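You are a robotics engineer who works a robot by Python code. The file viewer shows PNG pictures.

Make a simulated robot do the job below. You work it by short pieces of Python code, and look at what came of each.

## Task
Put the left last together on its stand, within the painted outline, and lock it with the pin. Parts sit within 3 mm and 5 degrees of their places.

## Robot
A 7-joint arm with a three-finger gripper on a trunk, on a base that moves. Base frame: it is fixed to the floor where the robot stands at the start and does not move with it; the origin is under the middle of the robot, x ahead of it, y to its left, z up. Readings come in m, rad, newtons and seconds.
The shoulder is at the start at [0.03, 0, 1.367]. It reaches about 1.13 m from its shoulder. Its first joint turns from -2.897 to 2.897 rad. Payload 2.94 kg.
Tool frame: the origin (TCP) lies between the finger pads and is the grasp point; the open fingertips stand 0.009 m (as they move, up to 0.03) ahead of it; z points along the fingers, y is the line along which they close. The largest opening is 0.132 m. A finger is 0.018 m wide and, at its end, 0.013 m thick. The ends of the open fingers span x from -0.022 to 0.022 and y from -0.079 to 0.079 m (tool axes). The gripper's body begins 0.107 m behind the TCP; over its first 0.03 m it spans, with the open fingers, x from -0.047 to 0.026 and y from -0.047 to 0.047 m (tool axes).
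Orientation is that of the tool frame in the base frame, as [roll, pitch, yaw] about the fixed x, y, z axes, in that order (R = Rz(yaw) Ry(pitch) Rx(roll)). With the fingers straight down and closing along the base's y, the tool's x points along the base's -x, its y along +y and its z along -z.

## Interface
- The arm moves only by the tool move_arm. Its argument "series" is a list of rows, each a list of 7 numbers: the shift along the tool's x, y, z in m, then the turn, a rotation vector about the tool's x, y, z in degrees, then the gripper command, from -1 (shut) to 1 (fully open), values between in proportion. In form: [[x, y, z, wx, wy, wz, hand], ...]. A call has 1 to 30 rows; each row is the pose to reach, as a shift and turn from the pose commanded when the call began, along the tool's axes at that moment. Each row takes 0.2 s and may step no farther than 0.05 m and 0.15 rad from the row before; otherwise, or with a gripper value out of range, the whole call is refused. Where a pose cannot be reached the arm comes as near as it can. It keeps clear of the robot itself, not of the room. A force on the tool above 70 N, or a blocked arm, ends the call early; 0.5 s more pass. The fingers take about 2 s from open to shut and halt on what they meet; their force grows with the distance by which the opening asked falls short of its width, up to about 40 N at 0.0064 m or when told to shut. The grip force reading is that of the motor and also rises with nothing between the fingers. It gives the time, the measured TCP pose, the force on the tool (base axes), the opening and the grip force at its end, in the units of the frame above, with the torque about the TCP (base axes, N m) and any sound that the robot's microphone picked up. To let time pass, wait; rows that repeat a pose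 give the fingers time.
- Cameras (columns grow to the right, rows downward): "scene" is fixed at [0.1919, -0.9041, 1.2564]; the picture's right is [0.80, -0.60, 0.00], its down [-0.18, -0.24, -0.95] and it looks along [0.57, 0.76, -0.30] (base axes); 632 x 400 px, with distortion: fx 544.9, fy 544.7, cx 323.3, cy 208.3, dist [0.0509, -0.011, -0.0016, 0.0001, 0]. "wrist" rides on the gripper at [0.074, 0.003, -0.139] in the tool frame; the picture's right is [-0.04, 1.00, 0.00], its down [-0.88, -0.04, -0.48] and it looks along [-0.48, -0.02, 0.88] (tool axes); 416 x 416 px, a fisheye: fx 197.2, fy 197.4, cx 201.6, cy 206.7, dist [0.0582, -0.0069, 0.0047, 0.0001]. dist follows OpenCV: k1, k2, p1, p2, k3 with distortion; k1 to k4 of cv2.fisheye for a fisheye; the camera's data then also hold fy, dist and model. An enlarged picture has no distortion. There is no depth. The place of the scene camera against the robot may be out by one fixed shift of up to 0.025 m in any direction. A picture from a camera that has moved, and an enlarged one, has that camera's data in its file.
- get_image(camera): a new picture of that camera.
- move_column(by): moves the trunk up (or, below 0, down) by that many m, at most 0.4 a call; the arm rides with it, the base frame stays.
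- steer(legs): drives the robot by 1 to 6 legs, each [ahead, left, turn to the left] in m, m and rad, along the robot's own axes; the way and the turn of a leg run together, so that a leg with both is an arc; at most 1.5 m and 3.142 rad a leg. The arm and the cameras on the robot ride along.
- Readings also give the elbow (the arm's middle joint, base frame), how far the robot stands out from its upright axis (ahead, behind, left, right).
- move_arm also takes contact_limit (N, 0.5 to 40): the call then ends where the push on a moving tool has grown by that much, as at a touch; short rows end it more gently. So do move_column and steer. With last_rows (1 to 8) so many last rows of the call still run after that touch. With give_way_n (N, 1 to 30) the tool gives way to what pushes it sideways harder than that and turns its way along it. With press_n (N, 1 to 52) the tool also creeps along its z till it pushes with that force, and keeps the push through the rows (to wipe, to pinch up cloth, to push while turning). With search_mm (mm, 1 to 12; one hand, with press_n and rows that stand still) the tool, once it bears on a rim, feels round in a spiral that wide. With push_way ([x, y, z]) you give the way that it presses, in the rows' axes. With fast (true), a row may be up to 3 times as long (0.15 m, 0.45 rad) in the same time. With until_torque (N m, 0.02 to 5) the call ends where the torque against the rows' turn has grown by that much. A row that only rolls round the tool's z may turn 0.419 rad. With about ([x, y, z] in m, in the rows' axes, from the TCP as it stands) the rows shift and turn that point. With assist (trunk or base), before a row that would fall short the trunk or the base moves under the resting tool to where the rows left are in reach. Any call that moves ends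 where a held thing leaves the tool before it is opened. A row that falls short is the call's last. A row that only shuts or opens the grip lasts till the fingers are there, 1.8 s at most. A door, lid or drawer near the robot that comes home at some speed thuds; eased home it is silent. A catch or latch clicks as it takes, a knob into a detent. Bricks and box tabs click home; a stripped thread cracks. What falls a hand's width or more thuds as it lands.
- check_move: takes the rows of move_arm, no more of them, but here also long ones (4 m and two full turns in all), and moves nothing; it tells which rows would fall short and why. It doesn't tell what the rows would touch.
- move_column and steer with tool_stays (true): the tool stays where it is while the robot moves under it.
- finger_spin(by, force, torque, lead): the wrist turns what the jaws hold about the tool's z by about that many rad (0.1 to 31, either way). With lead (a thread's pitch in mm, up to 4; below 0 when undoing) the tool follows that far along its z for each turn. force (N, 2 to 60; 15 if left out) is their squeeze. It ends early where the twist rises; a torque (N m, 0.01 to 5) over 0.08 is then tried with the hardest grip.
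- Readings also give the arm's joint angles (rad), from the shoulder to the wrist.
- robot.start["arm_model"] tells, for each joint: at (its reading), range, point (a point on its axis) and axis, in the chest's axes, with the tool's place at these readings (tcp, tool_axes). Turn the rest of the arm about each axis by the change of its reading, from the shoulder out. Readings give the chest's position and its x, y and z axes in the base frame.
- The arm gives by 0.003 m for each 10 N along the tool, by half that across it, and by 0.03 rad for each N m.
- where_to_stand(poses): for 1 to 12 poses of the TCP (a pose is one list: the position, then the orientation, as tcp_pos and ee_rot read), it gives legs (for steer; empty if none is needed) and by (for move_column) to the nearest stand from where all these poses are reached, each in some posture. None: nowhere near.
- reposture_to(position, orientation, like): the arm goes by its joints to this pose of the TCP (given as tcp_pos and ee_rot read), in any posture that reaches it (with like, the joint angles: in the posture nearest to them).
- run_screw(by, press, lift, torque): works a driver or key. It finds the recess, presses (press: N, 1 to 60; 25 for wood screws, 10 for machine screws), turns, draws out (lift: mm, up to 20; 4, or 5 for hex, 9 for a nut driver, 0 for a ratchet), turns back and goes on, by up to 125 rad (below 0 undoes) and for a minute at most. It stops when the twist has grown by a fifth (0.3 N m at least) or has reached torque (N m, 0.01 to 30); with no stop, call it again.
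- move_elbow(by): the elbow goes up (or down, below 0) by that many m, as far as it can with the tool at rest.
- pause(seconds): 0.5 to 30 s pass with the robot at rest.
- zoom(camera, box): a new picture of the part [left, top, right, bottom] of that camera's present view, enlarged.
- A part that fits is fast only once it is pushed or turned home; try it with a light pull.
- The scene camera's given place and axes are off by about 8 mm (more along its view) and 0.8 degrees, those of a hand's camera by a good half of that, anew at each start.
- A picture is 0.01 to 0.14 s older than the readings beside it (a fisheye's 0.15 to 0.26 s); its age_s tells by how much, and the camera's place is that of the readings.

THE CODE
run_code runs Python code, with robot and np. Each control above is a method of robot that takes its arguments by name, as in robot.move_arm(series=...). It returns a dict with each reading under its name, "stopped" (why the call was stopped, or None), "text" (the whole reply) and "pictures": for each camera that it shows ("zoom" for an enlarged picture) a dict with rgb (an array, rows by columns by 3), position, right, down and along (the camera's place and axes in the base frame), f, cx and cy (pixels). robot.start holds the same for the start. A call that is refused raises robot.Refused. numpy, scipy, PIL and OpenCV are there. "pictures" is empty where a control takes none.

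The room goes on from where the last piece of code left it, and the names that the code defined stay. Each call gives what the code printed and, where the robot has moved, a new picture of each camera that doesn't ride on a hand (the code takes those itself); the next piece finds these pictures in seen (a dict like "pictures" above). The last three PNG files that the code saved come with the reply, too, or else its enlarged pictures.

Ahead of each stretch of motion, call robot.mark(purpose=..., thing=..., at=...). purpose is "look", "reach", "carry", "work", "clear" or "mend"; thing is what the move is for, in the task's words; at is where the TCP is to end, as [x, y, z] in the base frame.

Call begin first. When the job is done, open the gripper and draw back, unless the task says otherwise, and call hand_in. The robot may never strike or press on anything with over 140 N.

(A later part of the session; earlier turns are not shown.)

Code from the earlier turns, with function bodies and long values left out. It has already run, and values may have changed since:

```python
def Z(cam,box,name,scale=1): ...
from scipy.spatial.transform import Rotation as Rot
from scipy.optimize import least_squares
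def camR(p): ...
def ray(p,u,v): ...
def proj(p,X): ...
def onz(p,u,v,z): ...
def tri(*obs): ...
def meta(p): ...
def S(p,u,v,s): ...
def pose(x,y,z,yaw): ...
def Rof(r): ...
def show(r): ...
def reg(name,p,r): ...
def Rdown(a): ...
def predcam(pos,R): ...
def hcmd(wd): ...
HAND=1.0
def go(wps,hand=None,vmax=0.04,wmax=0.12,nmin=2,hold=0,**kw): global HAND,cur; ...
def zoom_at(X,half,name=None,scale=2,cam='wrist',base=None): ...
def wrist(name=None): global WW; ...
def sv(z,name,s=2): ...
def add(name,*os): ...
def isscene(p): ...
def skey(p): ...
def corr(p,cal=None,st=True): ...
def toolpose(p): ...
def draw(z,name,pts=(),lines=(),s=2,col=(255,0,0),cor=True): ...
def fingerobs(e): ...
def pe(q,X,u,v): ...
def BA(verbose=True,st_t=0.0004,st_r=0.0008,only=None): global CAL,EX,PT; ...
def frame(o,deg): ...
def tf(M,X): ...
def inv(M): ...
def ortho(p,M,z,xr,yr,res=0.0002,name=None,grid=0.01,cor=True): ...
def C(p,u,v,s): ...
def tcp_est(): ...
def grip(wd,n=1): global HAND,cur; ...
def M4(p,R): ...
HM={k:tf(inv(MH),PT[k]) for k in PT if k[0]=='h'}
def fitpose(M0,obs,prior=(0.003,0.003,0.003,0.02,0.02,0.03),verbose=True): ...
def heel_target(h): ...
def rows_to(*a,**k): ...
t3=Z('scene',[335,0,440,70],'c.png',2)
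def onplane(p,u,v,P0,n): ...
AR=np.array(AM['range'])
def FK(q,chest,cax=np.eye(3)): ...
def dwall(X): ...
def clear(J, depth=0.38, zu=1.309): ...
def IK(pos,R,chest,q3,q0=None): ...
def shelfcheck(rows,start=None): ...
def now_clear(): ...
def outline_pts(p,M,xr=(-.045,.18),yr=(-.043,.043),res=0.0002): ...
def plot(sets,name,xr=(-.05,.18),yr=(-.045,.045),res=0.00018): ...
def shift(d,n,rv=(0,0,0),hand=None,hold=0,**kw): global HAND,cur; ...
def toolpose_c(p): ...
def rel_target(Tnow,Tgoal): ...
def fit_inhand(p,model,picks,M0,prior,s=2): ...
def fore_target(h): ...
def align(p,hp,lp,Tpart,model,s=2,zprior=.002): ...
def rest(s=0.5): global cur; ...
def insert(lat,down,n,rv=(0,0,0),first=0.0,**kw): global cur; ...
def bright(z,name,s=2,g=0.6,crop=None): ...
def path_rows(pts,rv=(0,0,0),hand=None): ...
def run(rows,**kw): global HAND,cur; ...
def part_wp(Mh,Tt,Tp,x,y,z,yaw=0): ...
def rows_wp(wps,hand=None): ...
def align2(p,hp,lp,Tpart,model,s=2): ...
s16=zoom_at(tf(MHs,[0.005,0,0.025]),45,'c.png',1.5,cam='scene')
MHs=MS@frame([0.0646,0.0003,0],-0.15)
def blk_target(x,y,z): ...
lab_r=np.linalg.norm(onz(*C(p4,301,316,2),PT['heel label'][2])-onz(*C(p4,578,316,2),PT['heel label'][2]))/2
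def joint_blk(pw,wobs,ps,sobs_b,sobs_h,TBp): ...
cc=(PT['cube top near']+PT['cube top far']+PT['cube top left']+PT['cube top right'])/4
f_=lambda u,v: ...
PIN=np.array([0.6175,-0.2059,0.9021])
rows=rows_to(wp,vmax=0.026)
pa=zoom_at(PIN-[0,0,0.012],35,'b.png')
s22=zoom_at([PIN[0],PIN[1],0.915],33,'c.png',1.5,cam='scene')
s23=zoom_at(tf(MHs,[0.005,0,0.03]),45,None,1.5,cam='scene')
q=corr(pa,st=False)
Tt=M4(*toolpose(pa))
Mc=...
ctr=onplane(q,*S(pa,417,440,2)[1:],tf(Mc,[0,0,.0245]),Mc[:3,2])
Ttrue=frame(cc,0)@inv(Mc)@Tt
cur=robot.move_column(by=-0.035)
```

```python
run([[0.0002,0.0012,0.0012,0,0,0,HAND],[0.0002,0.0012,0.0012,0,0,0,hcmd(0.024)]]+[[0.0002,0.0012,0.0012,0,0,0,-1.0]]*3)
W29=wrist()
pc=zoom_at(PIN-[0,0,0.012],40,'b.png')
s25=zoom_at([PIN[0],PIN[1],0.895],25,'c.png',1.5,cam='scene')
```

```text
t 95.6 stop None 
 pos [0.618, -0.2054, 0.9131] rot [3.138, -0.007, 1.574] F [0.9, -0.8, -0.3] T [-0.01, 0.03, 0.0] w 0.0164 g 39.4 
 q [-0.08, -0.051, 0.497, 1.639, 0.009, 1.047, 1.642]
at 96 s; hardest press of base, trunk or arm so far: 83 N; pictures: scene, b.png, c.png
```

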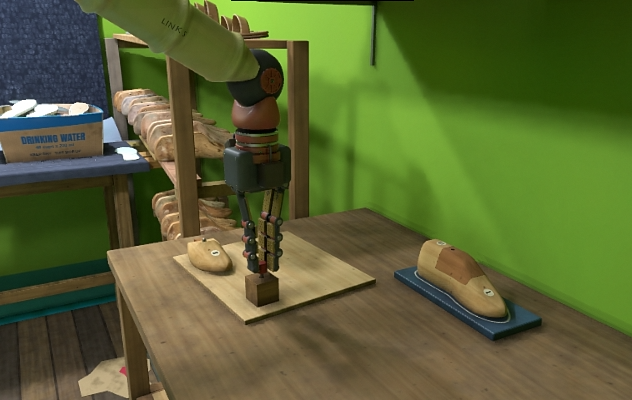

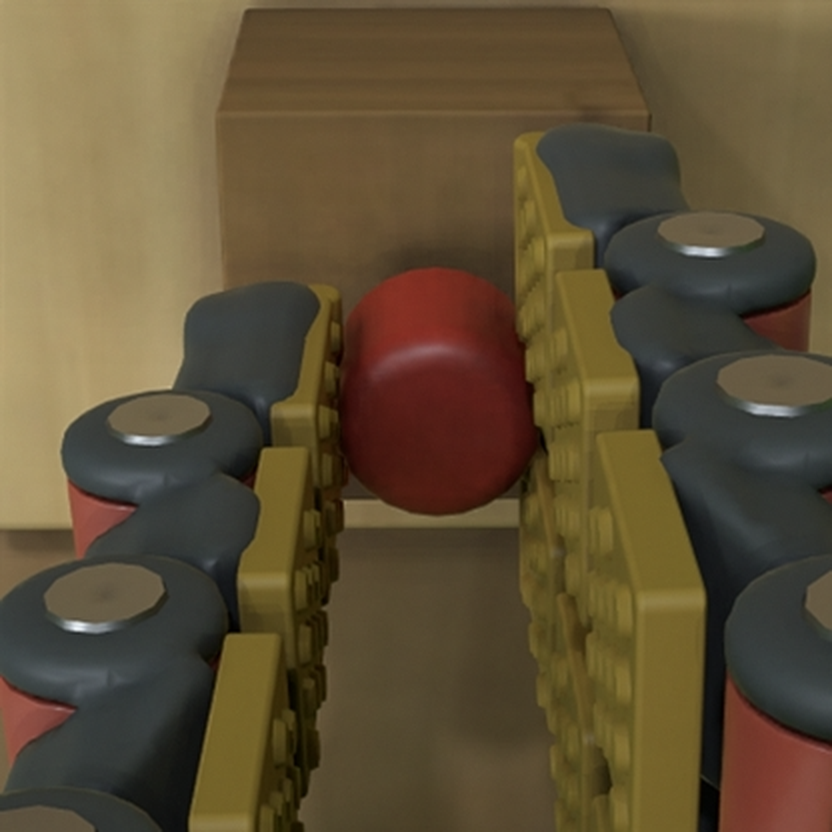

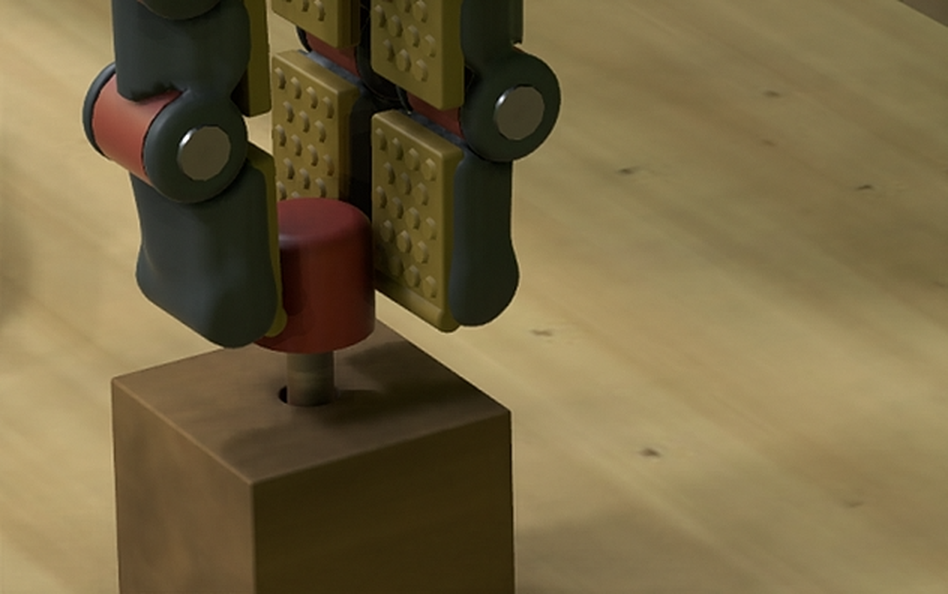

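```python
robot.mark(purpose='carry',thing='pin into the hole of the instep block',at=[0.898,-0.358,0.934])
run(path_rows([(0,0,z) for z in (4,12,22,32,41,46,46)]))
W30=wrist()
Tt=M4(*toolpose(W30))
pd_=zoom_at(tf(Tt,[0,0,0.04]),35,'b.png')
s26=zoom_at(tf(Tt,[0,0,0.045]),30,'c.png',1.5,cam='scene')
```

```text
t 97.1 stop None 
 pos [0.6176, -0.2066, 0.959] rot [3.138, -0.007, 1.574] F [-0.1, -1.0, -0.6] T [0.03, -0.03, -0.01] w 0.0164 g 39.7 
 q [-0.079, -0.065, 0.449, 1.604, 0.007, 1.147, 1.642]
at 97 s; hardest press of base, trunk or arm so far: 83 N; pictures: scene, b.png, c.png
```

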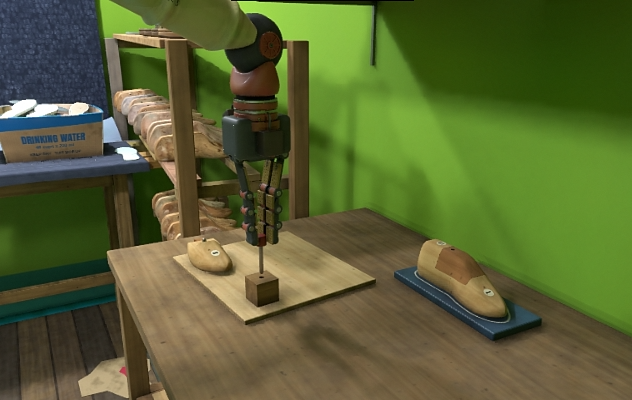

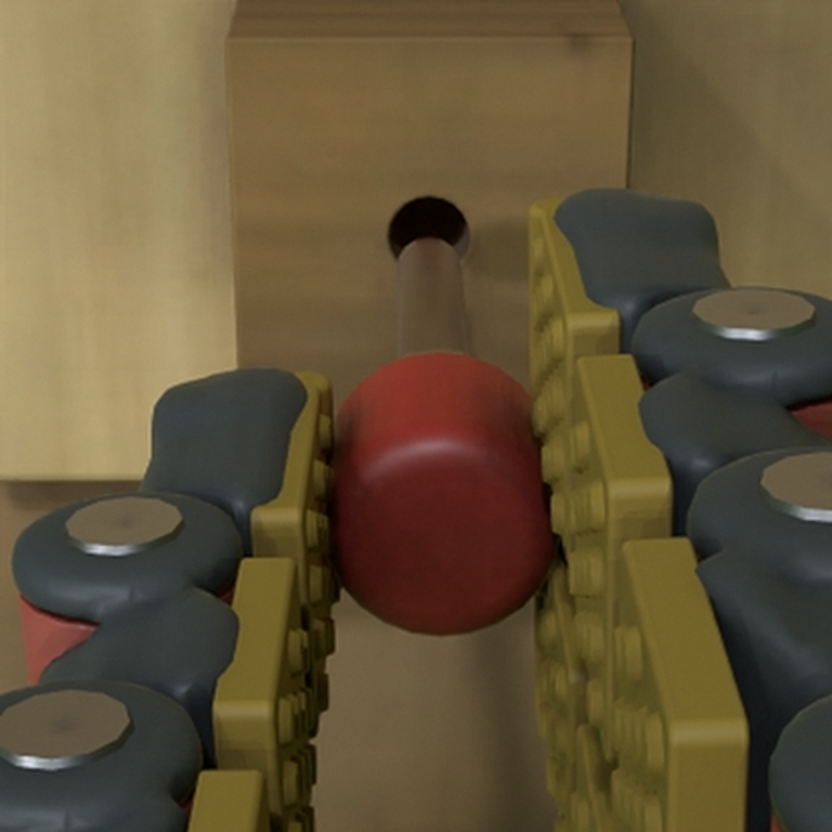

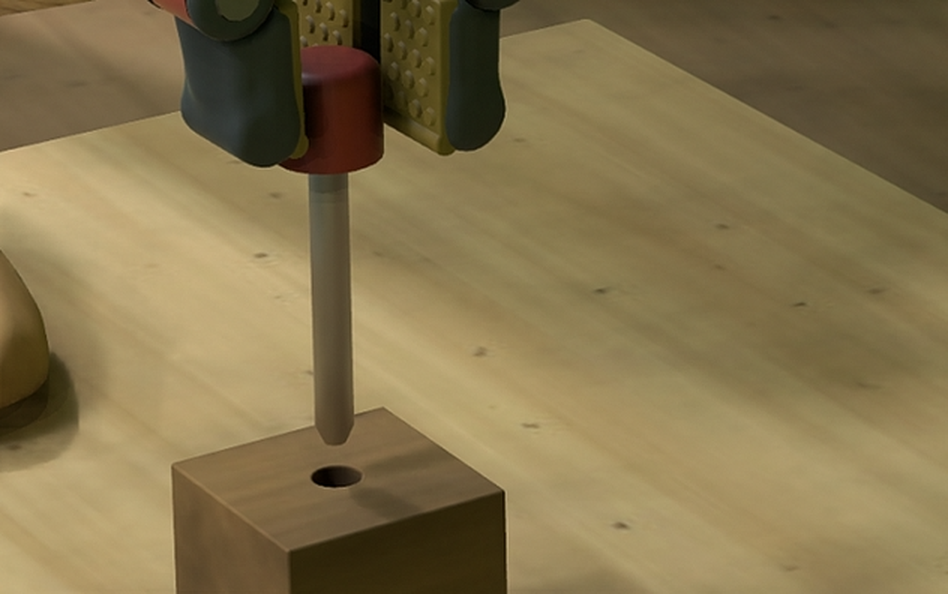

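```python
q=corr(pd_,st=False);Tt=M4(*toolpose(pd_))
Mc=fitpose(frame(cc,0),[(q,*S(pd_,u,v,2)[1:],X) for X,u,v in [(PT['cube top left']-cc,227,38),(PT['cube top far']-cc,634,36),(np.zeros(3),428.5,234)]],prior=(.003,.003,.0015,.002,.002,.005))
Cw=frame(cc,0)@inv(Mc);Ttrue=Cw@Tt
def moved(p,M):
    r=dict(p);R=M[:3,:3]@camR(p);r.update(position=tf(M,p['position']),right=R[:,0],down=R[:,1],along=R[:,2]);return r
qw=moved(q,Cw);qs=corr(s26)
off=pe(qs,cc,*S(s26,337,476,1.5)[1:]);print('scene offset',off)
def sray(u,v): a=S(s26,u,v,1.5);return ray(qs,a[1]+off[0],a[2]+off[1])
def plane_of(r1,r2): n=np.cross(r1[1],r2[1]);return r1[0],n/np.linalg.norm(n)
Ps=plane_of(sray(328.5,180),sray(334.5,420));Pw=plane_of(ray(qw,*S(pd_,429.5,262,2)[1:]),ray(qw,*S(pd_,442,520,2)[1:]))
axd=np.cross(Ps[1],Pw[1]);axd/=np.linalg.norm(axd);axd*=np.sign(axd[2]);print('axis',axd)
o,d=sray(335.5,441);tip=o+d*((Pw[0]-o)@Pw[1])/(d@Pw[1]);print('tip',tip,'vs hole',(tip-cc)*1000)
o,d=sray(328,150);hb=o+d*((Pw[0]-o)@Pw[1])/(d@Pw[1]);print('head bottom',hb,'L',np.linalg.norm(hb-tip))
TIP=tf(inv(Ttrue),tip);AXT=Ttrue[:3,:3].T@axd;print('tip in tool',TIP*1000,AXT,'Ttrue',Ttrue[:3,3])
sv(s23,'a.png',1.5)
```

```text
delta mm [0.3  0.15 1.79] deg [0.01 0.01 0.1 ] res [ 0.2 -0.5 -0.8  0.4  0.7  0.1]
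scene offset [0.2317 0.9678]
axis [ 0.0023 -0.0032  1.    ]
tip [ 0.6172 -0.2062  0.8821] vs hole [-0.166  -0.1392  6.346 ]
head bottom [ 0.6173 -0.2063  0.9328] L 0.0507007787778604
tip in tool [ 0.1222 -0.0711 73.6925] [ 0.0027  0.008  -1.    ] Ttrue [ 0.6169 -0.2068  0.9558]
at 97 s; hardest press of base, trunk or arm so far: 83 N; pictures: a.png
```

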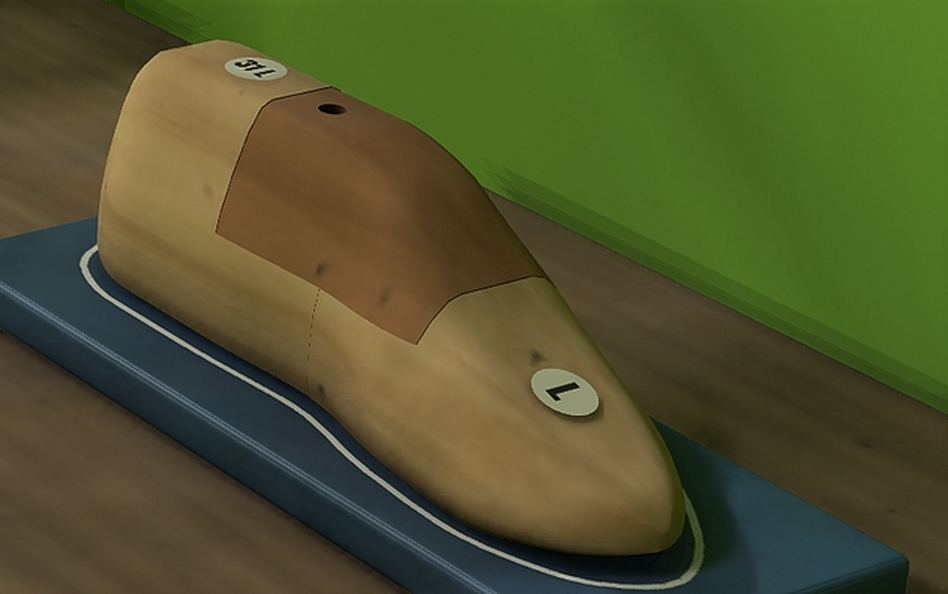

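```python
p0=np.array(cur['tcp_pos']);R0=Rof(cur)
def tipto(x,y,z): return p0+tf(MHs,np.array([x,y,z])/1000)-tip
wp=[(p0+[0.04,-0.025,0.0],R0),(tipto(-33,-110,38),R0),(tipto(-29,-58,48),R0),(tipto(-27.5,-26,72),R0),(tipto(-27,-8,73),R0),(tipto(-27,0,72.5),R0)]
rows=rows_to(wp,vmax=0.02);print(len(rows));ck=robot.check_move(series=rows)['text'];print(ck)
ch=np.array([.089,-.248,cur['chest position'][2]]);qq=np.array(cur['joint angles'])
for r in rows:
    P=p0+R0@np.array(r[:3]);o=[]
    for q3 in (0.05,0.2):
        qq,e=IK(P,R0,ch,q3,np.clip(qq,AR[:,0]+1e-3,AR[:,1]-1e-3));o.append(round(clear(FK(qq,ch)[0],.335,1.319),3))
    print(P.round(3),(tf(inv(MHs),tip+P-p0)*1000).round(0),o)
```

```text
19
every row is in reach
[ 0.623 -0.21   0.959] [-131. -295.   41.] [np.float64(0.138), np.float64(0.138)]
[ 0.635 -0.217  0.959] [-126. -282.   41.] [np.float64(0.129), np.float64(0.129)]
[ 0.651 -0.228  0.959] [-118. -264.   41.] [np.float64(0.117), np.float64(0.117)]
[ 0.667 -0.239  0.959] [-109. -247.   41.] [np.float64(0.107), np.float64(0.107)]
[ 0.683 -0.251  0.958] [-100. -230.   40.] [np.float64(0.1), np.float64(0.1)]
[ 0.698 -0.263  0.958] [ -90. -213.   40.] [np.float64(0.094), np.float64(0.094)]
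[ 0.714 -0.275  0.958] [ -81. -196.   40.] [np.float64(0.088), np.float64(0.089)]
[ 0.729 -0.287  0.957] [ -71. -179.   39.] [np.float64(0.083), np.float64(0.083)]
[ 0.744 -0.299  0.957] [ -62. -162.   39.] [np.float64(0.078), np.float64(0.078)]
[ 0.76  -0.311  0.957] [ -52. -145.   39.] [np.float64(0.074), np.float64(0.075)]
[ 0.775 -0.323  0.956] [ -43. -127.   38.] [np.float64(0.071), np.float64(0.072)]
[ 0.791 -0.334  0.957] [ -34. -110.   39.] [np.float64(0.068), np.float64(0.07)]
[ 0.81  -0.339  0.96 ] [-32. -91.  42.] [np.float64(0.065), np.float64(0.066)]
[ 0.828 -0.344  0.963] [-30. -72.  45.] [np.float64(0.063), np.float64(0.065)]
[ 0.846 -0.348  0.97 ] [-29. -54.  52.] [np.float64(0.061), np.float64(0.064)]
[ 0.862 -0.351  0.981] [-28. -38.  63.] [np.float64(0.058), np.float64(0.062)]
[ 0.879 -0.354  0.99 ] [-27. -20.  72.] [np.float64(0.061), np.float64(0.061)]
[ 0.892 -0.357  0.991] [-27.  -7.  73.] [np.float64(0.06), np.float64(0.06)]
[ 0.899 -0.358  0.991] [-27.  -0.  72.] [np.float64(0.061), np.float64(0.061)]
at 97 s; hardest press of base, trunk or arm so far: 83 N; pictures: scene
```

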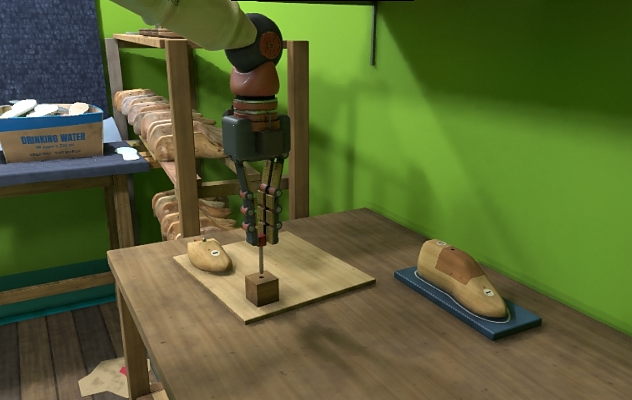

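```python
wp=[(p0+[0.045,-0.028,-0.001],R0),(tipto(-33,-130,27),R0),(tipto(-29,-65,32),R0),(tipto(-28,-40,50),R0)]
go(wp,vmax=0.024);now_clear();print(cur['text'])
sa=Z('scene',[240,0,520,140],'a.png',2)
J,t,R=FK(cur['joint angles'],cur['chest position'],cur['chest axes']);print(J,t)
fa=(J[4]-J[5])/np.linalg.norm(J[4]-J[5])
top=[np.array([P[0],P[1],1.318]) for P in (J[5]-fa*0.05,J[5],J[5]+fa*0.1,J[5]+fa*0.2)]
draw(sa,'a.png',lines=[[J[6],J[5],J[4]],top])
```

```text
t 101.1 stop None 
 pos [0.8603, -0.3492, 0.9651] rot [3.138, -0.007, 1.574] F [0.1, 0.8, 0.2] T [-0.01, -0.02, -0.02] w 0.0164 g 40.1 
 q [0.138, 0.658, 0.182, 0.827, 0.009, 1.464, 1.428]
shelf clearance of axis 0.068 chest z 0.9412
time_s: 101.1
tcp_pos: [0.8603, -0.3492, 0.9651]
ee_rot: [3.138, -0.007, 1.574]
contact_force: [0.1, 0.8, 0.2]
ft_torque: [-0.01, -0.02, -0.02]
width: 0.0164
grip_force: 40.1
joint angles: [0.138, 0.658, 0.182, 0.827, 0.009, 1.464, 1.428]
elbow: [0.4412, -0.2929, 1.2404]
joints allow a turn about the tool's z of: [1.571, -4.363]
trunk travel left (down, up): [-0.006, 0.534]
robot x, y, heading: [0.0842, -0.2473, -0.006]
stands out: [0.823, 0.284, 0.27, 0.27]
chest position: [0.087, -0.2478, 0.9412]
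chest axes: [[1.0, 0.0, -0.0063], [0.0, 1.0, -0.0001], [0.0063, 0.0001, 1.0]]
hardest press of base, trunk or arm so far: 83 N
stops so far: 1
[[ 0.1138 -0.2461  0.7641]
 [ 0.1146 -0.2459  0.9421]
 [ 0.2509 -0.2644  1.1185]
 [ 0.4438 -0.2909  1.2359]
 [ 0.5781 -0.3095  1.2641]
 [ 0.8547 -0.348   1.2359]
 [ 0.8552 -0.3476  1.1659]] [ 0.8566 -0.3464  0.9679]
at 101 s; hardest press of base, trunk or arm so far: 83 N; pictures: scene, a.png
```

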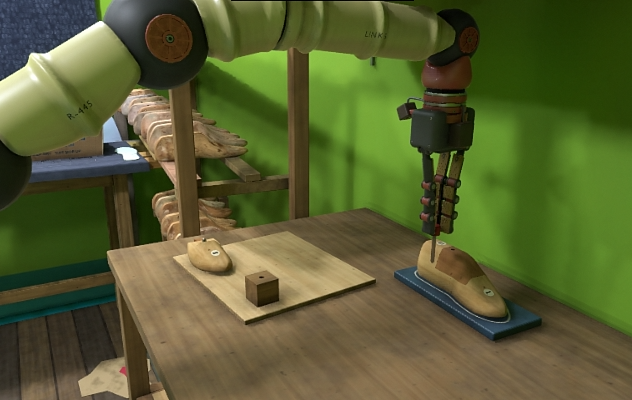

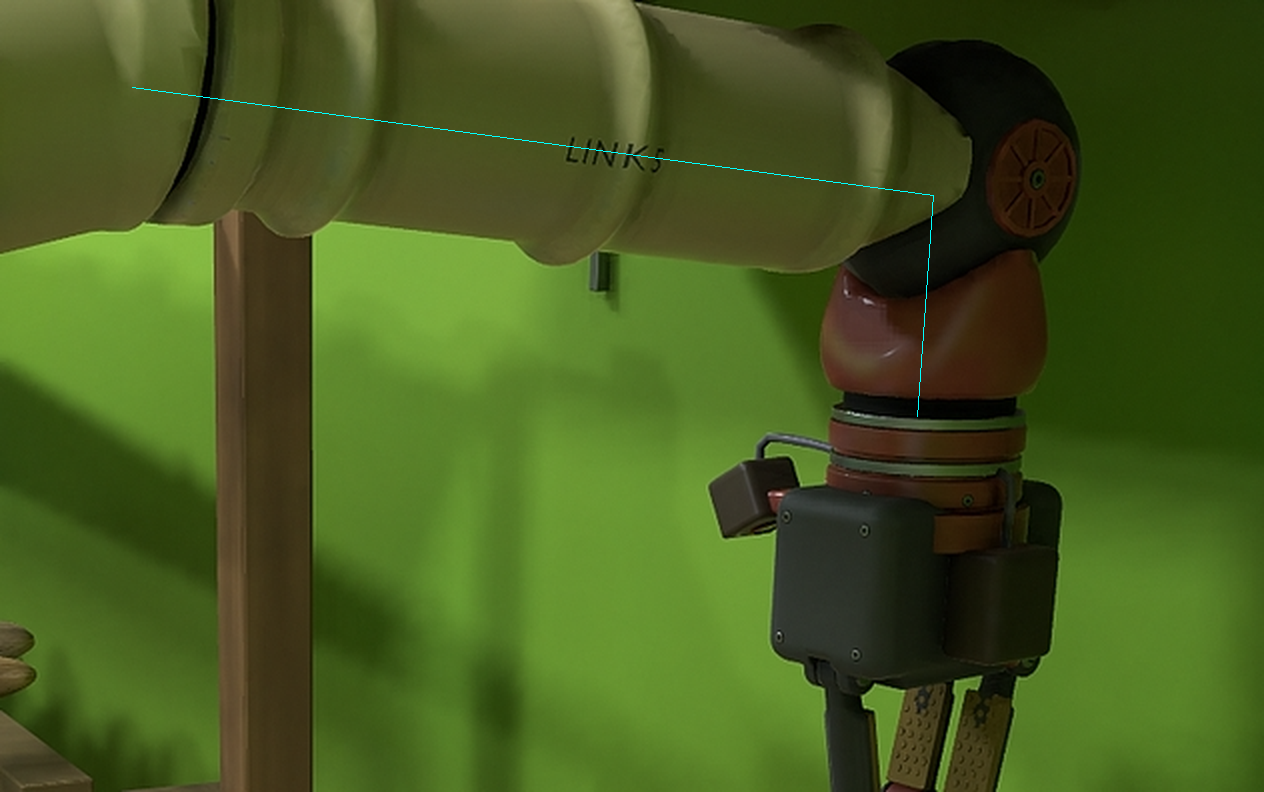

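```python
nrm=np.cross(fa,[0,0,1]);nrm/=np.linalg.norm(nrm)
P0=J[5]+[0.003,-0.003,0]
for nm,u,v in [('ball top',960,40),('rib1 top',830,25),('rib1 bot',805,272),('sleeve top',645,3),('sleeve bot',615,251),('rib2 bot',555,265),('sleeve bot2',340,222),('rib3 bot',300,237),('j7 ring',927,420)]:
    X=onplane(*C(sa,u,v,2),P0,nrm);print(nm,X,'from wall',round(dwall(X),3))
# shelf underside with the wall re-measured in the present calibration
ztab_=PT['block bl'][2]-0.008
for zz in (0.826,0.829):
    Aw=onz(*C(s16,355,103,1.5),zz);Bw=onz(*C(s16,947,380,1.5),zz);d_=(Bw-Aw)/np.linalg.norm(Bw-Aw);n2_=np.array([d_[1],-d_[0],0])
    print(Aw,Bw,onplane(*C(t3,510,10,2),Aw,n2_),onplane(*C(t3,508,64,2),Aw,n2_))
```

```text
ball top [ 0.8583 -0.3511  1.2829] from wall 0.183
rib1 top [ 0.8066 -0.3439  1.286 ] from wall 0.236
rib1 bot [ 0.8026 -0.3434  1.2131] from wall 0.24
sleeve top [ 0.7385 -0.3344  1.2901] from wall 0.304
sleeve bot [ 0.7311 -0.3334  1.2203] from wall 0.312
rib2 bot [ 0.7101 -0.3305  1.2166] from wall 0.333
sleeve bot2 [ 0.6386 -0.3205  1.2294] from wall 0.405
rib3 bot [ 0.6261 -0.3188  1.2254] from wall 0.418
j7 ring [ 0.8564 -0.3509  1.1649] from wall 0.185
[ 1.0574 -0.2402  0.826 ] [ 1.0337 -0.4572  0.826 ] [1.0909 0.0665 1.3164] [1.0909 0.0666 1.3065]
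[ 1.0514 -0.2449  0.829 ] [ 1.0279 -0.4603  0.829 ] [1.0847 0.0597 1.316 ] [1.0847 0.0597 1.3061]
at 101 s; hardest press of base, trunk or arm so far: 83 N; pictures: none, as the robot has not moved
```

```python
W31=wrist('a.png');Tt=M4(*toolpose(W31))
pe_=zoom_at(tf(Tt,[0.005,0.02,0.06]),42,'b.png')
s27=zoom_at(tf(MHs,[-0.028,-0.02,0.07]),30,'c.png',1.5,cam='scene')
```

```text
at 101 s; hardest press of base, trunk or arm so far: 83 N; pictures: a.png, b.png, c.png
```

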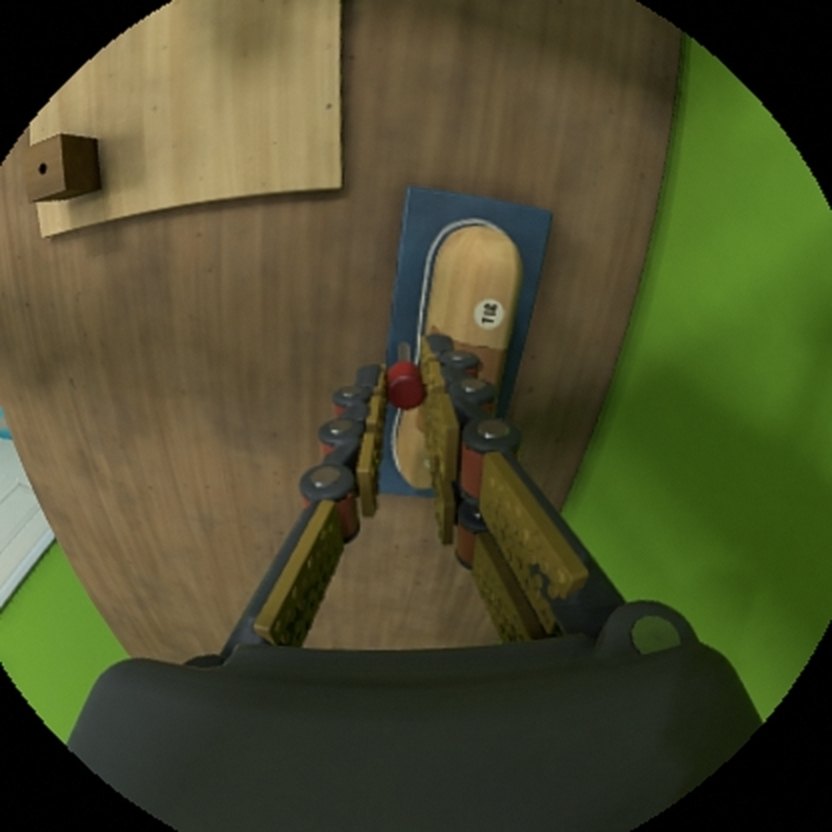

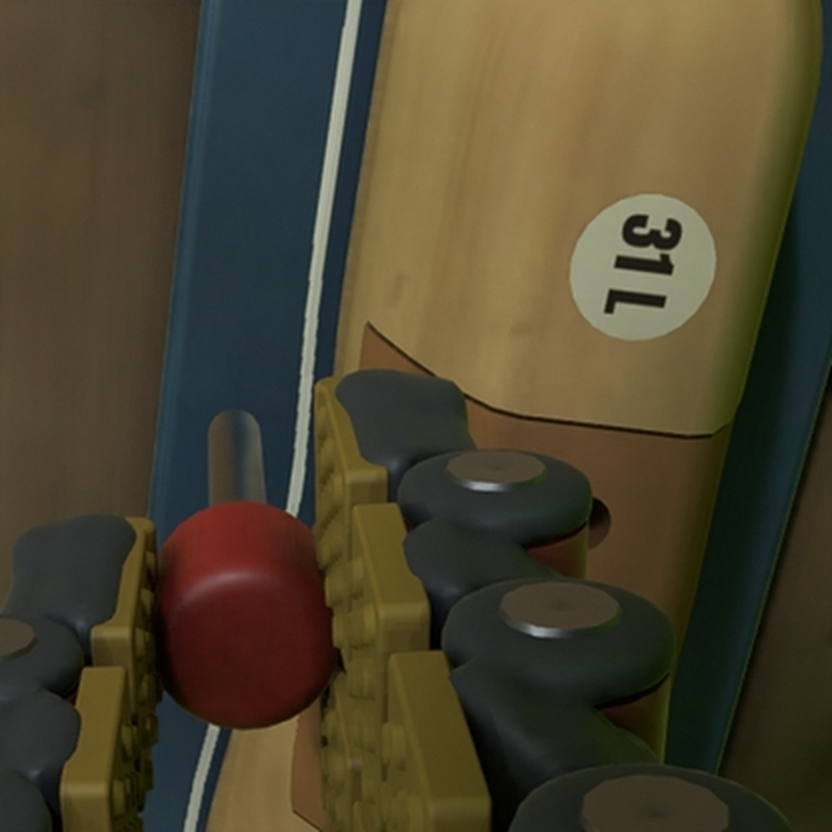

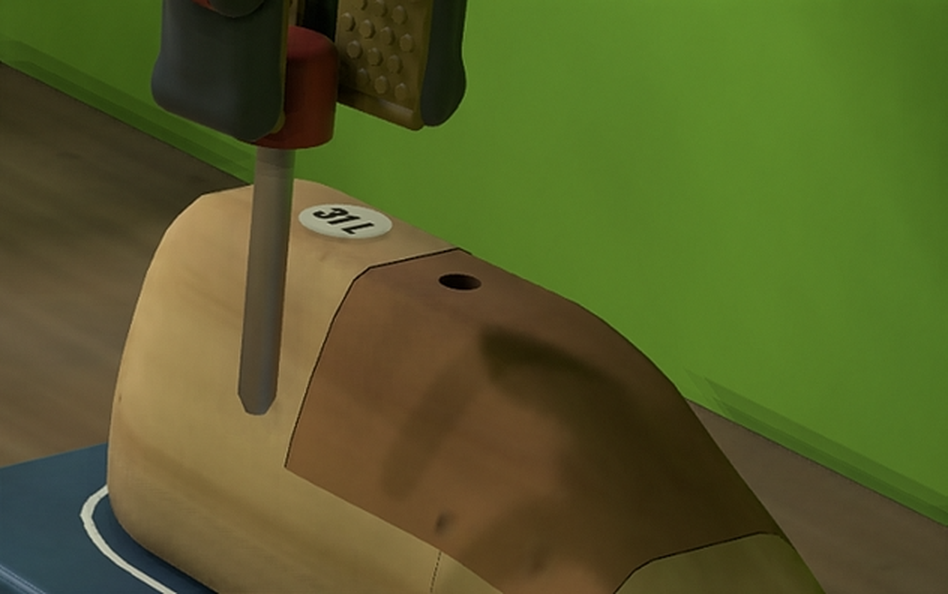

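```python
HOLE=np.array([-.02605,0.0001,.0658])
def pinfix(pw,hobs,lab,wl,ps,shole,sl,stip):
    q=corr(pw,st=False)
    def mk(x): return MHs@M4(x[:3],Rot.from_rotvec(x[3:6]).as_matrix())
    def res(x):
        Mh=mk(x);r=[]
        for X,u,v in hobs: r+=list(pe(q,tf(Mh,X),*S(pw,u,v,2)[1:])/0.7)
        for u,v in lab:
            X=tf(inv(Mh),onplane(q,*S(pw,u,v,2)[1:],tf(Mh,HM['heel label']),Mh[:3,2]));r.append((np.linalg.norm(X-HM['heel label'])-lab_r)/0.0001)
        return np.r_[r,x/np.array([.003,.003,.002,.002,.002,.006])]
    s=least_squares(res,np.zeros(6),x_scale=.001);Mh=mk(s.x);print('x',s.x,'res',res(s.x).round(1))
    qw=moved(q,inv(Mh));qs=moved(corr(ps),inv(MHs))
    off=pe(qs,HOLE,*S(ps,*shole,1.5)[1:])
    def sr(u,v): a=S(ps,u,v,1.5);return ray(qs,a[1]+off[0],a[2]+off[1])
    Pw=plane_of(*[ray(qw,*S(pw,u,v,2)[1:]) for u,v in wl]);Ps=plane_of(*[sr(*a) for a in sl])
    ax=np.cross(Ps[1],Pw[1]);ax/=np.linalg.norm(ax);ax*=np.sign(ax[2])
    o,d=sr(*stip);tip=o+d*((Pw[0]-o)@Pw[1])/(d@Pw[1])
    print('scene off',off,'axis',ax,'tip - hole mm',(tip-HOLE)*1000,'by hand model',(tf(inv(Mh)@M4(*toolpose(pw)),TIP)-HOLE)*1000)
    return tip,ax
tp_,ax_=pinfix(pe_,[(HM['heel label'],643,267),(HM['hstep2'],368,322)],[(570,272),(716,262),(648,194),(638,340)],[(234,432),(247,620)],s27,(460,282),[(275,155),(258.5,390)],(256,410))
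```

```text
x [-0.0004  0.0019  0.0003 -0.0004 -0.0016  0.009 ] res [-0.2  1.1  0.3 -1.9 -0.3 -0.2 -0.2 -0.5 -0.1  0.6  0.1 -0.2 -0.8  1.5]
scene off [1.6751 1.5702] axis [-0.0157  0.0074  0.9998] tip - hole mm [ -0.9745 -41.3941 -15.6286] by hand model [ -2.5662 -41.5424 -15.0513]
at 101 s; hardest press of base, trunk or arm so far: 83 N; pictures: none, as the robot has not moved
```

```python
rows=path_rows([(0.2,4,3),(0.4,9,8),(0.7,14,13),(0.9,19,17),(1.1,24,19),(1.3,30,19.3),(1.5,36,19.3),(1.5,41.3,19.3),(1.5,41.3,19.3),(1.5,41.3,19.3)])
print(robot.check_move(series=rows)['text'])
run(rows,contact_limit=5);now_clear();print([l for l in cur['text'].split('\n') if 'lean' in l or 'press' in l])
W32=wrist();Tt=M4(*toolpose(W32))
pf=zoom_at(tf(Tt,[0.012,0.0,0.06]),35,'b.png')
s28=zoom_at(tf(MHs,[-0.028,0,0.088]),28,'c.png',1.5,cam='scene')
```

```text
every row is in reach
t 103.7 stop None 
 pos [0.8996, -0.3588, 0.9885] rot [3.138, -0.007, 1.574] F [-1.1, 0.2, 0.3] T [0.02, -0.04, -0.02] w 0.0164 g 40.0 
 q [0.143, 0.901, 0.03, 0.546, 0.009, 1.655, 1.424]
shelf clearance of axis 0.061 chest z 0.9412
['hardest press of base, trunk or arm so far: 83 N']
at 104 s; hardest press of base, trunk or arm so far: 83 N; pictures: scene, b.png, c.png
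```

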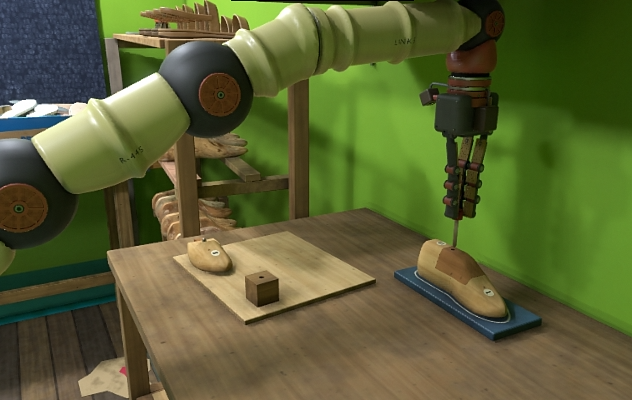

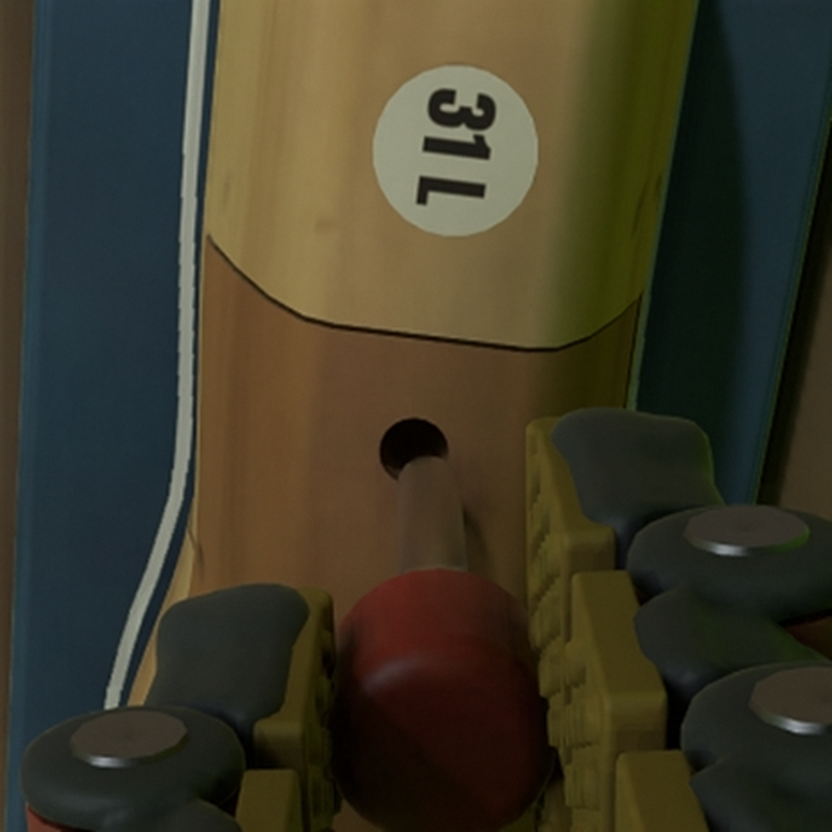

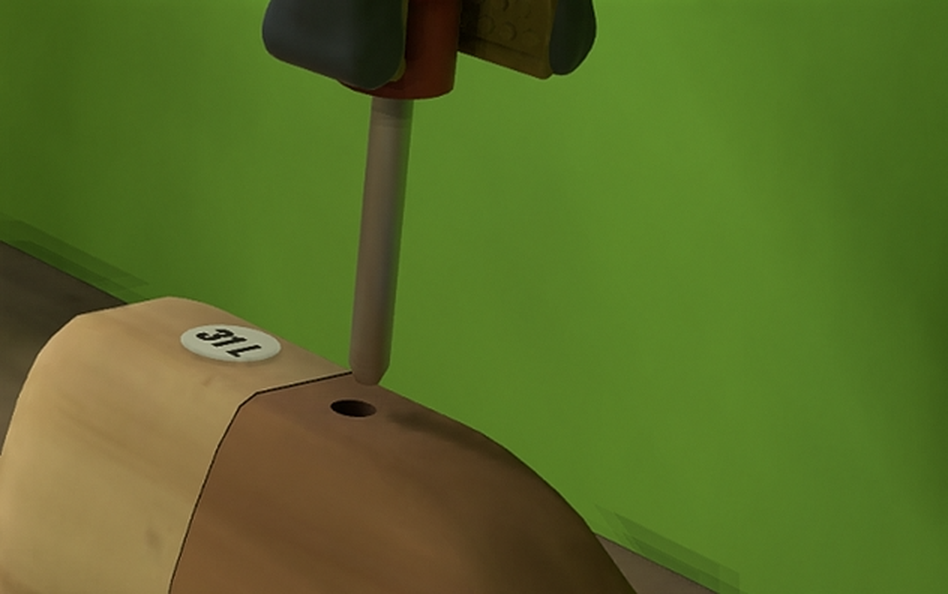

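```python
tp_,ax_=pinfix(pf,[(HM['heel label'],455.5,151),(HOLE,413.5,450)],[(373,147),(538,155),(459,66),(452,236)],[(429,485),(442,740)],s28,(354,408),[(392.5,102),(370.5,362)],(369,381))
```

```text
x [-0.0008 -0.0004 -0.0001 -0.     -0.0001 -0.0064] res [-0.2  0.9  0.9 -0.4 -0.4  0.  -0.7 -0.2 -0.3 -0.1 -0.  -0.  -0.  -1.1]
scene off [1.4859 1.7166] axis [-0.0077  0.0032  1.    ] tip - hole mm [1.2534 1.5356 4.7909] by hand model [0.4214 1.4344 6.1395]
at 104 s; hardest press of base, trunk or arm so far: 83 N; pictures: none, as the robot has not moved
```

```python
lat=(-1.15,-1.5)
rows=path_rows([(*lat,-1.0),(*lat,-3.5)]+[(*lat,-z) for z in (7,11,15,19.5,24,28.5,33,37.5,42,46,50,53,56,58,58)])
run(rows,contact_limit=8);print(cur['text'])
W33=wrist();Tt=M4(*toolpose(W33))
pg_=zoom_at(tf(Tt,[0.008,0.0,0.02]),45,'b.png')
s29=zoom_at(tf(MHs,[-0.026,0,0.07]),28,'c.png',1.5,cam='scene')
```

```text
t 106.5 stop stopped in row 12: the force on the tool changed by as much as was asked; the commanded pose now lies on the row's line, as far along as the tool got 
 pos [0.9002, -0.3566, 0.9545] rot [3.14, -0.009, 1.574] F [0.5, 0.4, -1.7] T [0.05, -0.02, 0.03] w 0.0164 g 39.6 
 q [0.141, 0.853, 0.091, 0.628, 0.009, 1.562, 1.426]
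time_s: 106.5
tcp_pos: [0.9002, -0.3566, 0.9545]
ee_rot: [3.14, -0.009, 1.574]
contact_force: [0.5, 0.4, -1.7]
ft_torque: [0.05, -0.02, 0.03]
width: 0.0164
grip_force: 39.6
joint angles: [0.141, 0.853, 0.091, 0.628, 0.009, 1.562, 1.426]
elbow: [0.4808, -0.2972, 1.1889]
joints allow a turn about the tool's z of: [1.571, -4.363]
trunk travel left (down, up): [-0.007, 0.533]
robot x, y, heading: [0.0842, -0.2473, -0.006]
stands out: [0.864, 0.284, 0.27, 0.27]
chest position: [0.0874, -0.2478, 0.9412]
chest axes: [[1.0, 0.0, -0.0067], [0.0, 1.0, 0.0], [0.0067, 0.0, 1.0]]
hardest press of base, trunk or arm so far: 83 N
stops so far: 1
stopped in row 12: the force on the tool changed by as much as was asked; the commanded pose now lies on the row's line, as far along as the tool got
at 107 s; hardest press of base, trunk or arm so far: 83 N; pictures: scene, b.png, c.png
```

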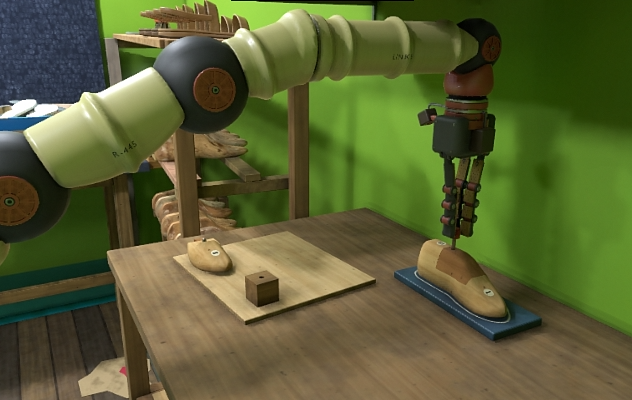

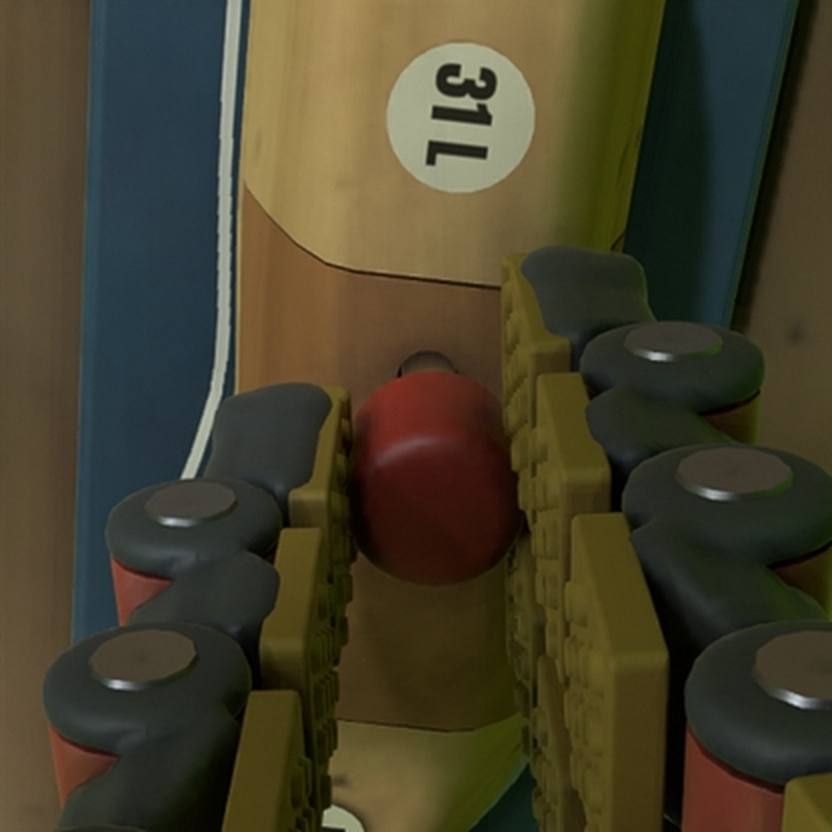

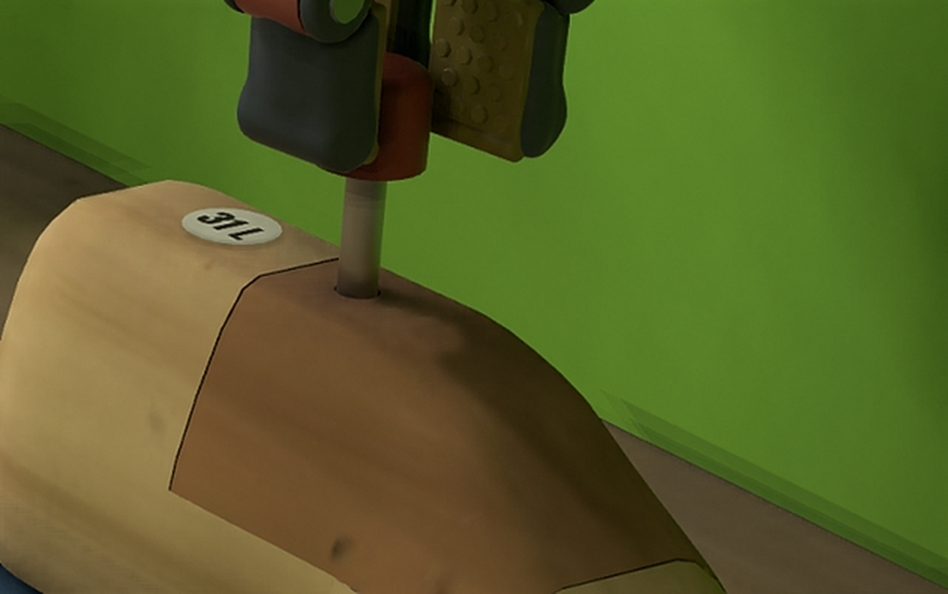

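```python
rows=path_rows([(0,0,-1.5*(i+1)) for i in range(6)]+[(0,0,-9)])
run(rows,contact_limit=12);print([l for l in cur['text'].split('\n') if 'mean' in l or 'sound' in l or 'heard' in l])
s30=zoom_at(tf(MHs,[-0.026,0,0.07]),28,'c.png',1.5,cam='scene')
```

```text
t 108.5 stop stopped in row 7: the force on the tool changed by as much as was asked; the commanded pose now lies on the row's line, as far along as the tool got 
 pos [0.8989, -0.3575, 0.9527] rot [3.134, -0.005, 1.577] F [0.7, 1.6, -0.9] T [0.03, 0.05, 0.04] w 0.0164 g 40.2 
 q [0.14, 0.848, 0.094, 0.635, 0.007, 1.552, 1.426]
[]
at 108 s; hardest press of base, trunk or arm so far: 83 N; pictures: scene, c.png
```

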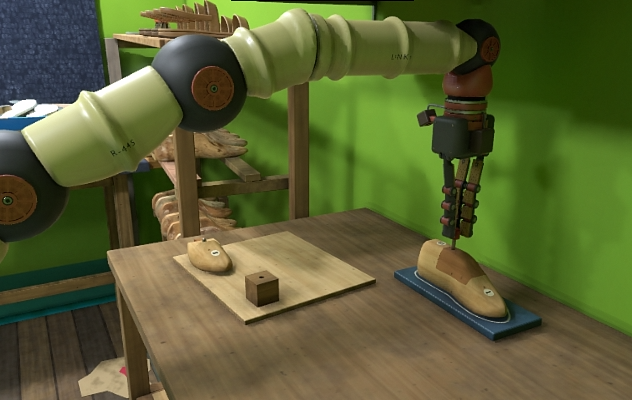

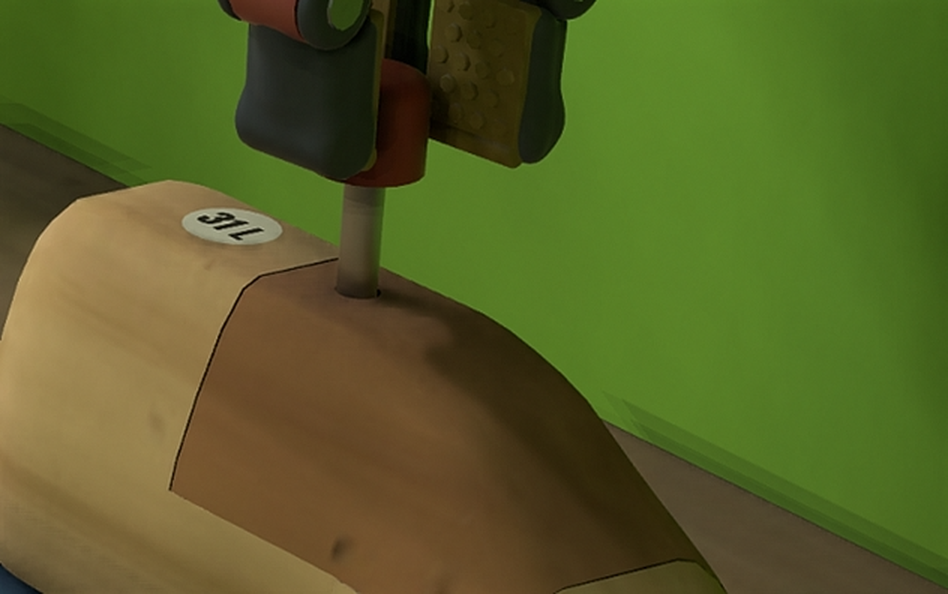

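```python
def depth(ps,u,vlow):
    qs=moved(corr(ps),inv(MHs));n=qs['position']-HOLE;n[2]=0;n/=np.linalg.norm(n)
    X=onplane(qs,*S(ps,u,vlow,1.5)[1:],HOLE+n*0.009,n)
    o=pe(qs,HOLE,*S(ps,357.5,292,1.5)[1:]);a=S(ps,u,vlow,1.5);X=onplane(qs,a[1]+o[0],a[2]+o[1],HOLE+n*0.009,n)
    return (X[2]-HOLE[2])*1000
print('gap head-block',depth(s29,368,181),depth(s30,366,188))
run([[0,0,0,0,0,0,HAND]]*5,press_n=8);print(cur['text'])
s31=zoom_at(tf(MHs,[-0.026,0,0.07]),28,'c.png',1.5,cam='scene')
```

```text
gap head-block 22.148912477373745 20.96350092795904
t 109.7 stop None 
 pos [0.8986, -0.3576, 0.9527] rot [3.13, -0.005, 1.576] F [-1.9, 1.0, 10.3] T [0.01, 0.08, 0.0] w 0.0164 g 40.1 
 q [0.14, 0.848, 0.096, 0.635, 0.007, 1.548, 1.426]
time_s: 109.7
tcp_pos: [0.8986, -0.3576, 0.9527]
ee_rot: [3.13, -0.005, 1.576]
contact_force: [-1.9, 1.0, 10.3]
mean force: [-0.74, 0.61, 6.23]
ft_torque: [0.01, 0.08, 0.0]
width: 0.0164
grip_force: 40.1
joint angles: [0.14, 0.848, 0.096, 0.635, 0.007, 1.548, 1.426]
elbow: [0.4814, -0.3008, 1.1881]
joints allow a turn about the tool's z of: [1.571, -4.363]
trunk travel left (down, up): [-0.007, 0.533]
robot x, y, heading: [0.0842, -0.2473, -0.006]
stands out: [0.863, 0.284, 0.27, 0.27]
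chest position: [0.0863, -0.2475, 0.943]
chest axes: [[1.0, 0.0, -0.0052], [0.0, 1.0, -0.0003], [0.0052, 0.0003, 1.0]]
hardest press of base, trunk or arm so far: 83 N
stops so far: 1
at 110 s; hardest press of base, trunk or arm so far: 83 N; pictures: scene, c.png
```

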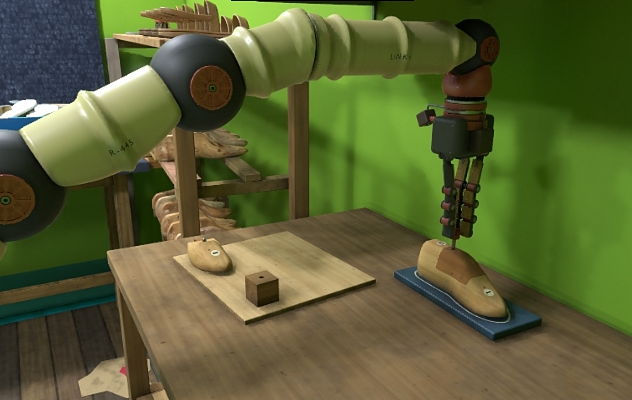

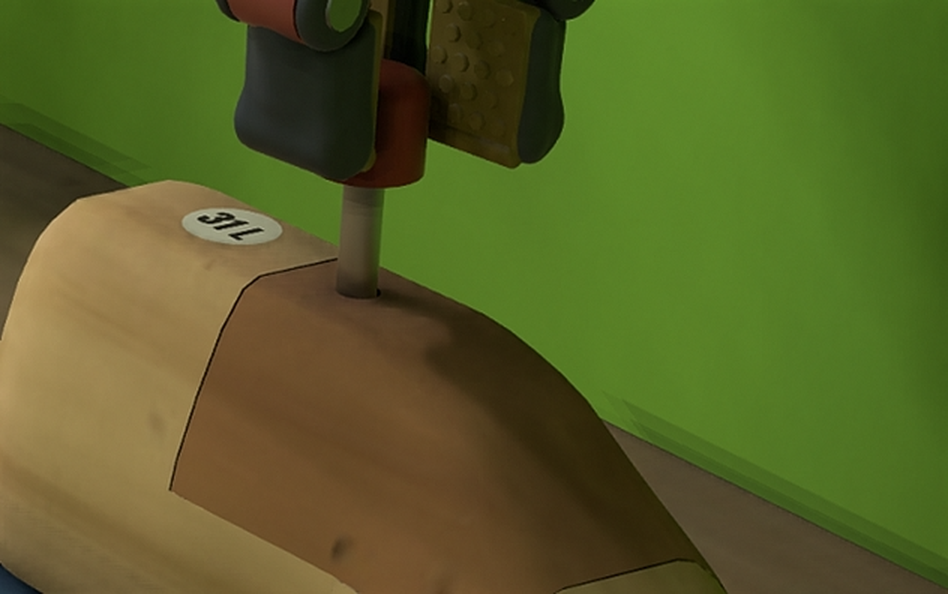

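```python
robot.mark(purpose='mend',thing='pin, stuck part way: let it straighten in the hole',at=[0.899,-0.358,0.953])
run(path_rows([(0,0,2.5),(0,0,4.5)])+path_rows([(0,0,4.5)]*3,hand=hcmd(0.028)))
W34=wrist();Tt=M4(*toolpose(W34))
ph=zoom_at(tf(Tt,[0.008,0.0,0.03]),45,'b.png')
s32=zoom_at(tf(MHs,[-0.026,0,0.07]),28,'c.png',1.5,cam='scene');print(cur['text'])
```

```text
t 111.1 stop None 
 pos [0.8993, -0.3571, 0.9531] rot [3.128, 0.002, 1.576] F [0.1, 0.9, 0.1] T [0.01, 0.03, -0.02] w 0.028 g 0.1 
 q [0.138, 0.838, 0.101, 0.646, 0.002, 1.538, 1.428]
time_s: 111.1
tcp_pos: [0.8993, -0.3571, 0.9531]
ee_rot: [3.128, 0.002, 1.576]
contact_force: [0.1, 0.9, 0.1]
mean force: [0.2, 0.02, -0.01]
ft_torque: [0.01, 0.03, -0.02]
width: 0.028
grip_force: 0.1
joint angles: [0.138, 0.838, 0.101, 0.646, 0.002, 1.538, 1.428]
elbow: [0.4805, -0.3007, 1.1915]
joints allow a turn about the tool's z of: [1.571, -4.363]
trunk travel left (down, up): [-0.007, 0.533]
robot x, y, heading: [0.0842, -0.2473, -0.006]
stands out: [0.863, 0.284, 0.27, 0.27]
chest position: [0.0883, -0.2478, 0.9413]
chest axes: [[1.0, 0.0, -0.0067], [0.0, 1.0, 0.0], [0.0067, 0.0, 1.0]]
hardest press of base, trunk or arm so far: 83 N
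stops so far: 1
at 111 s; hardest press of base, trunk or arm so far: 83 N; pictures: scene, b.png, c.png
```

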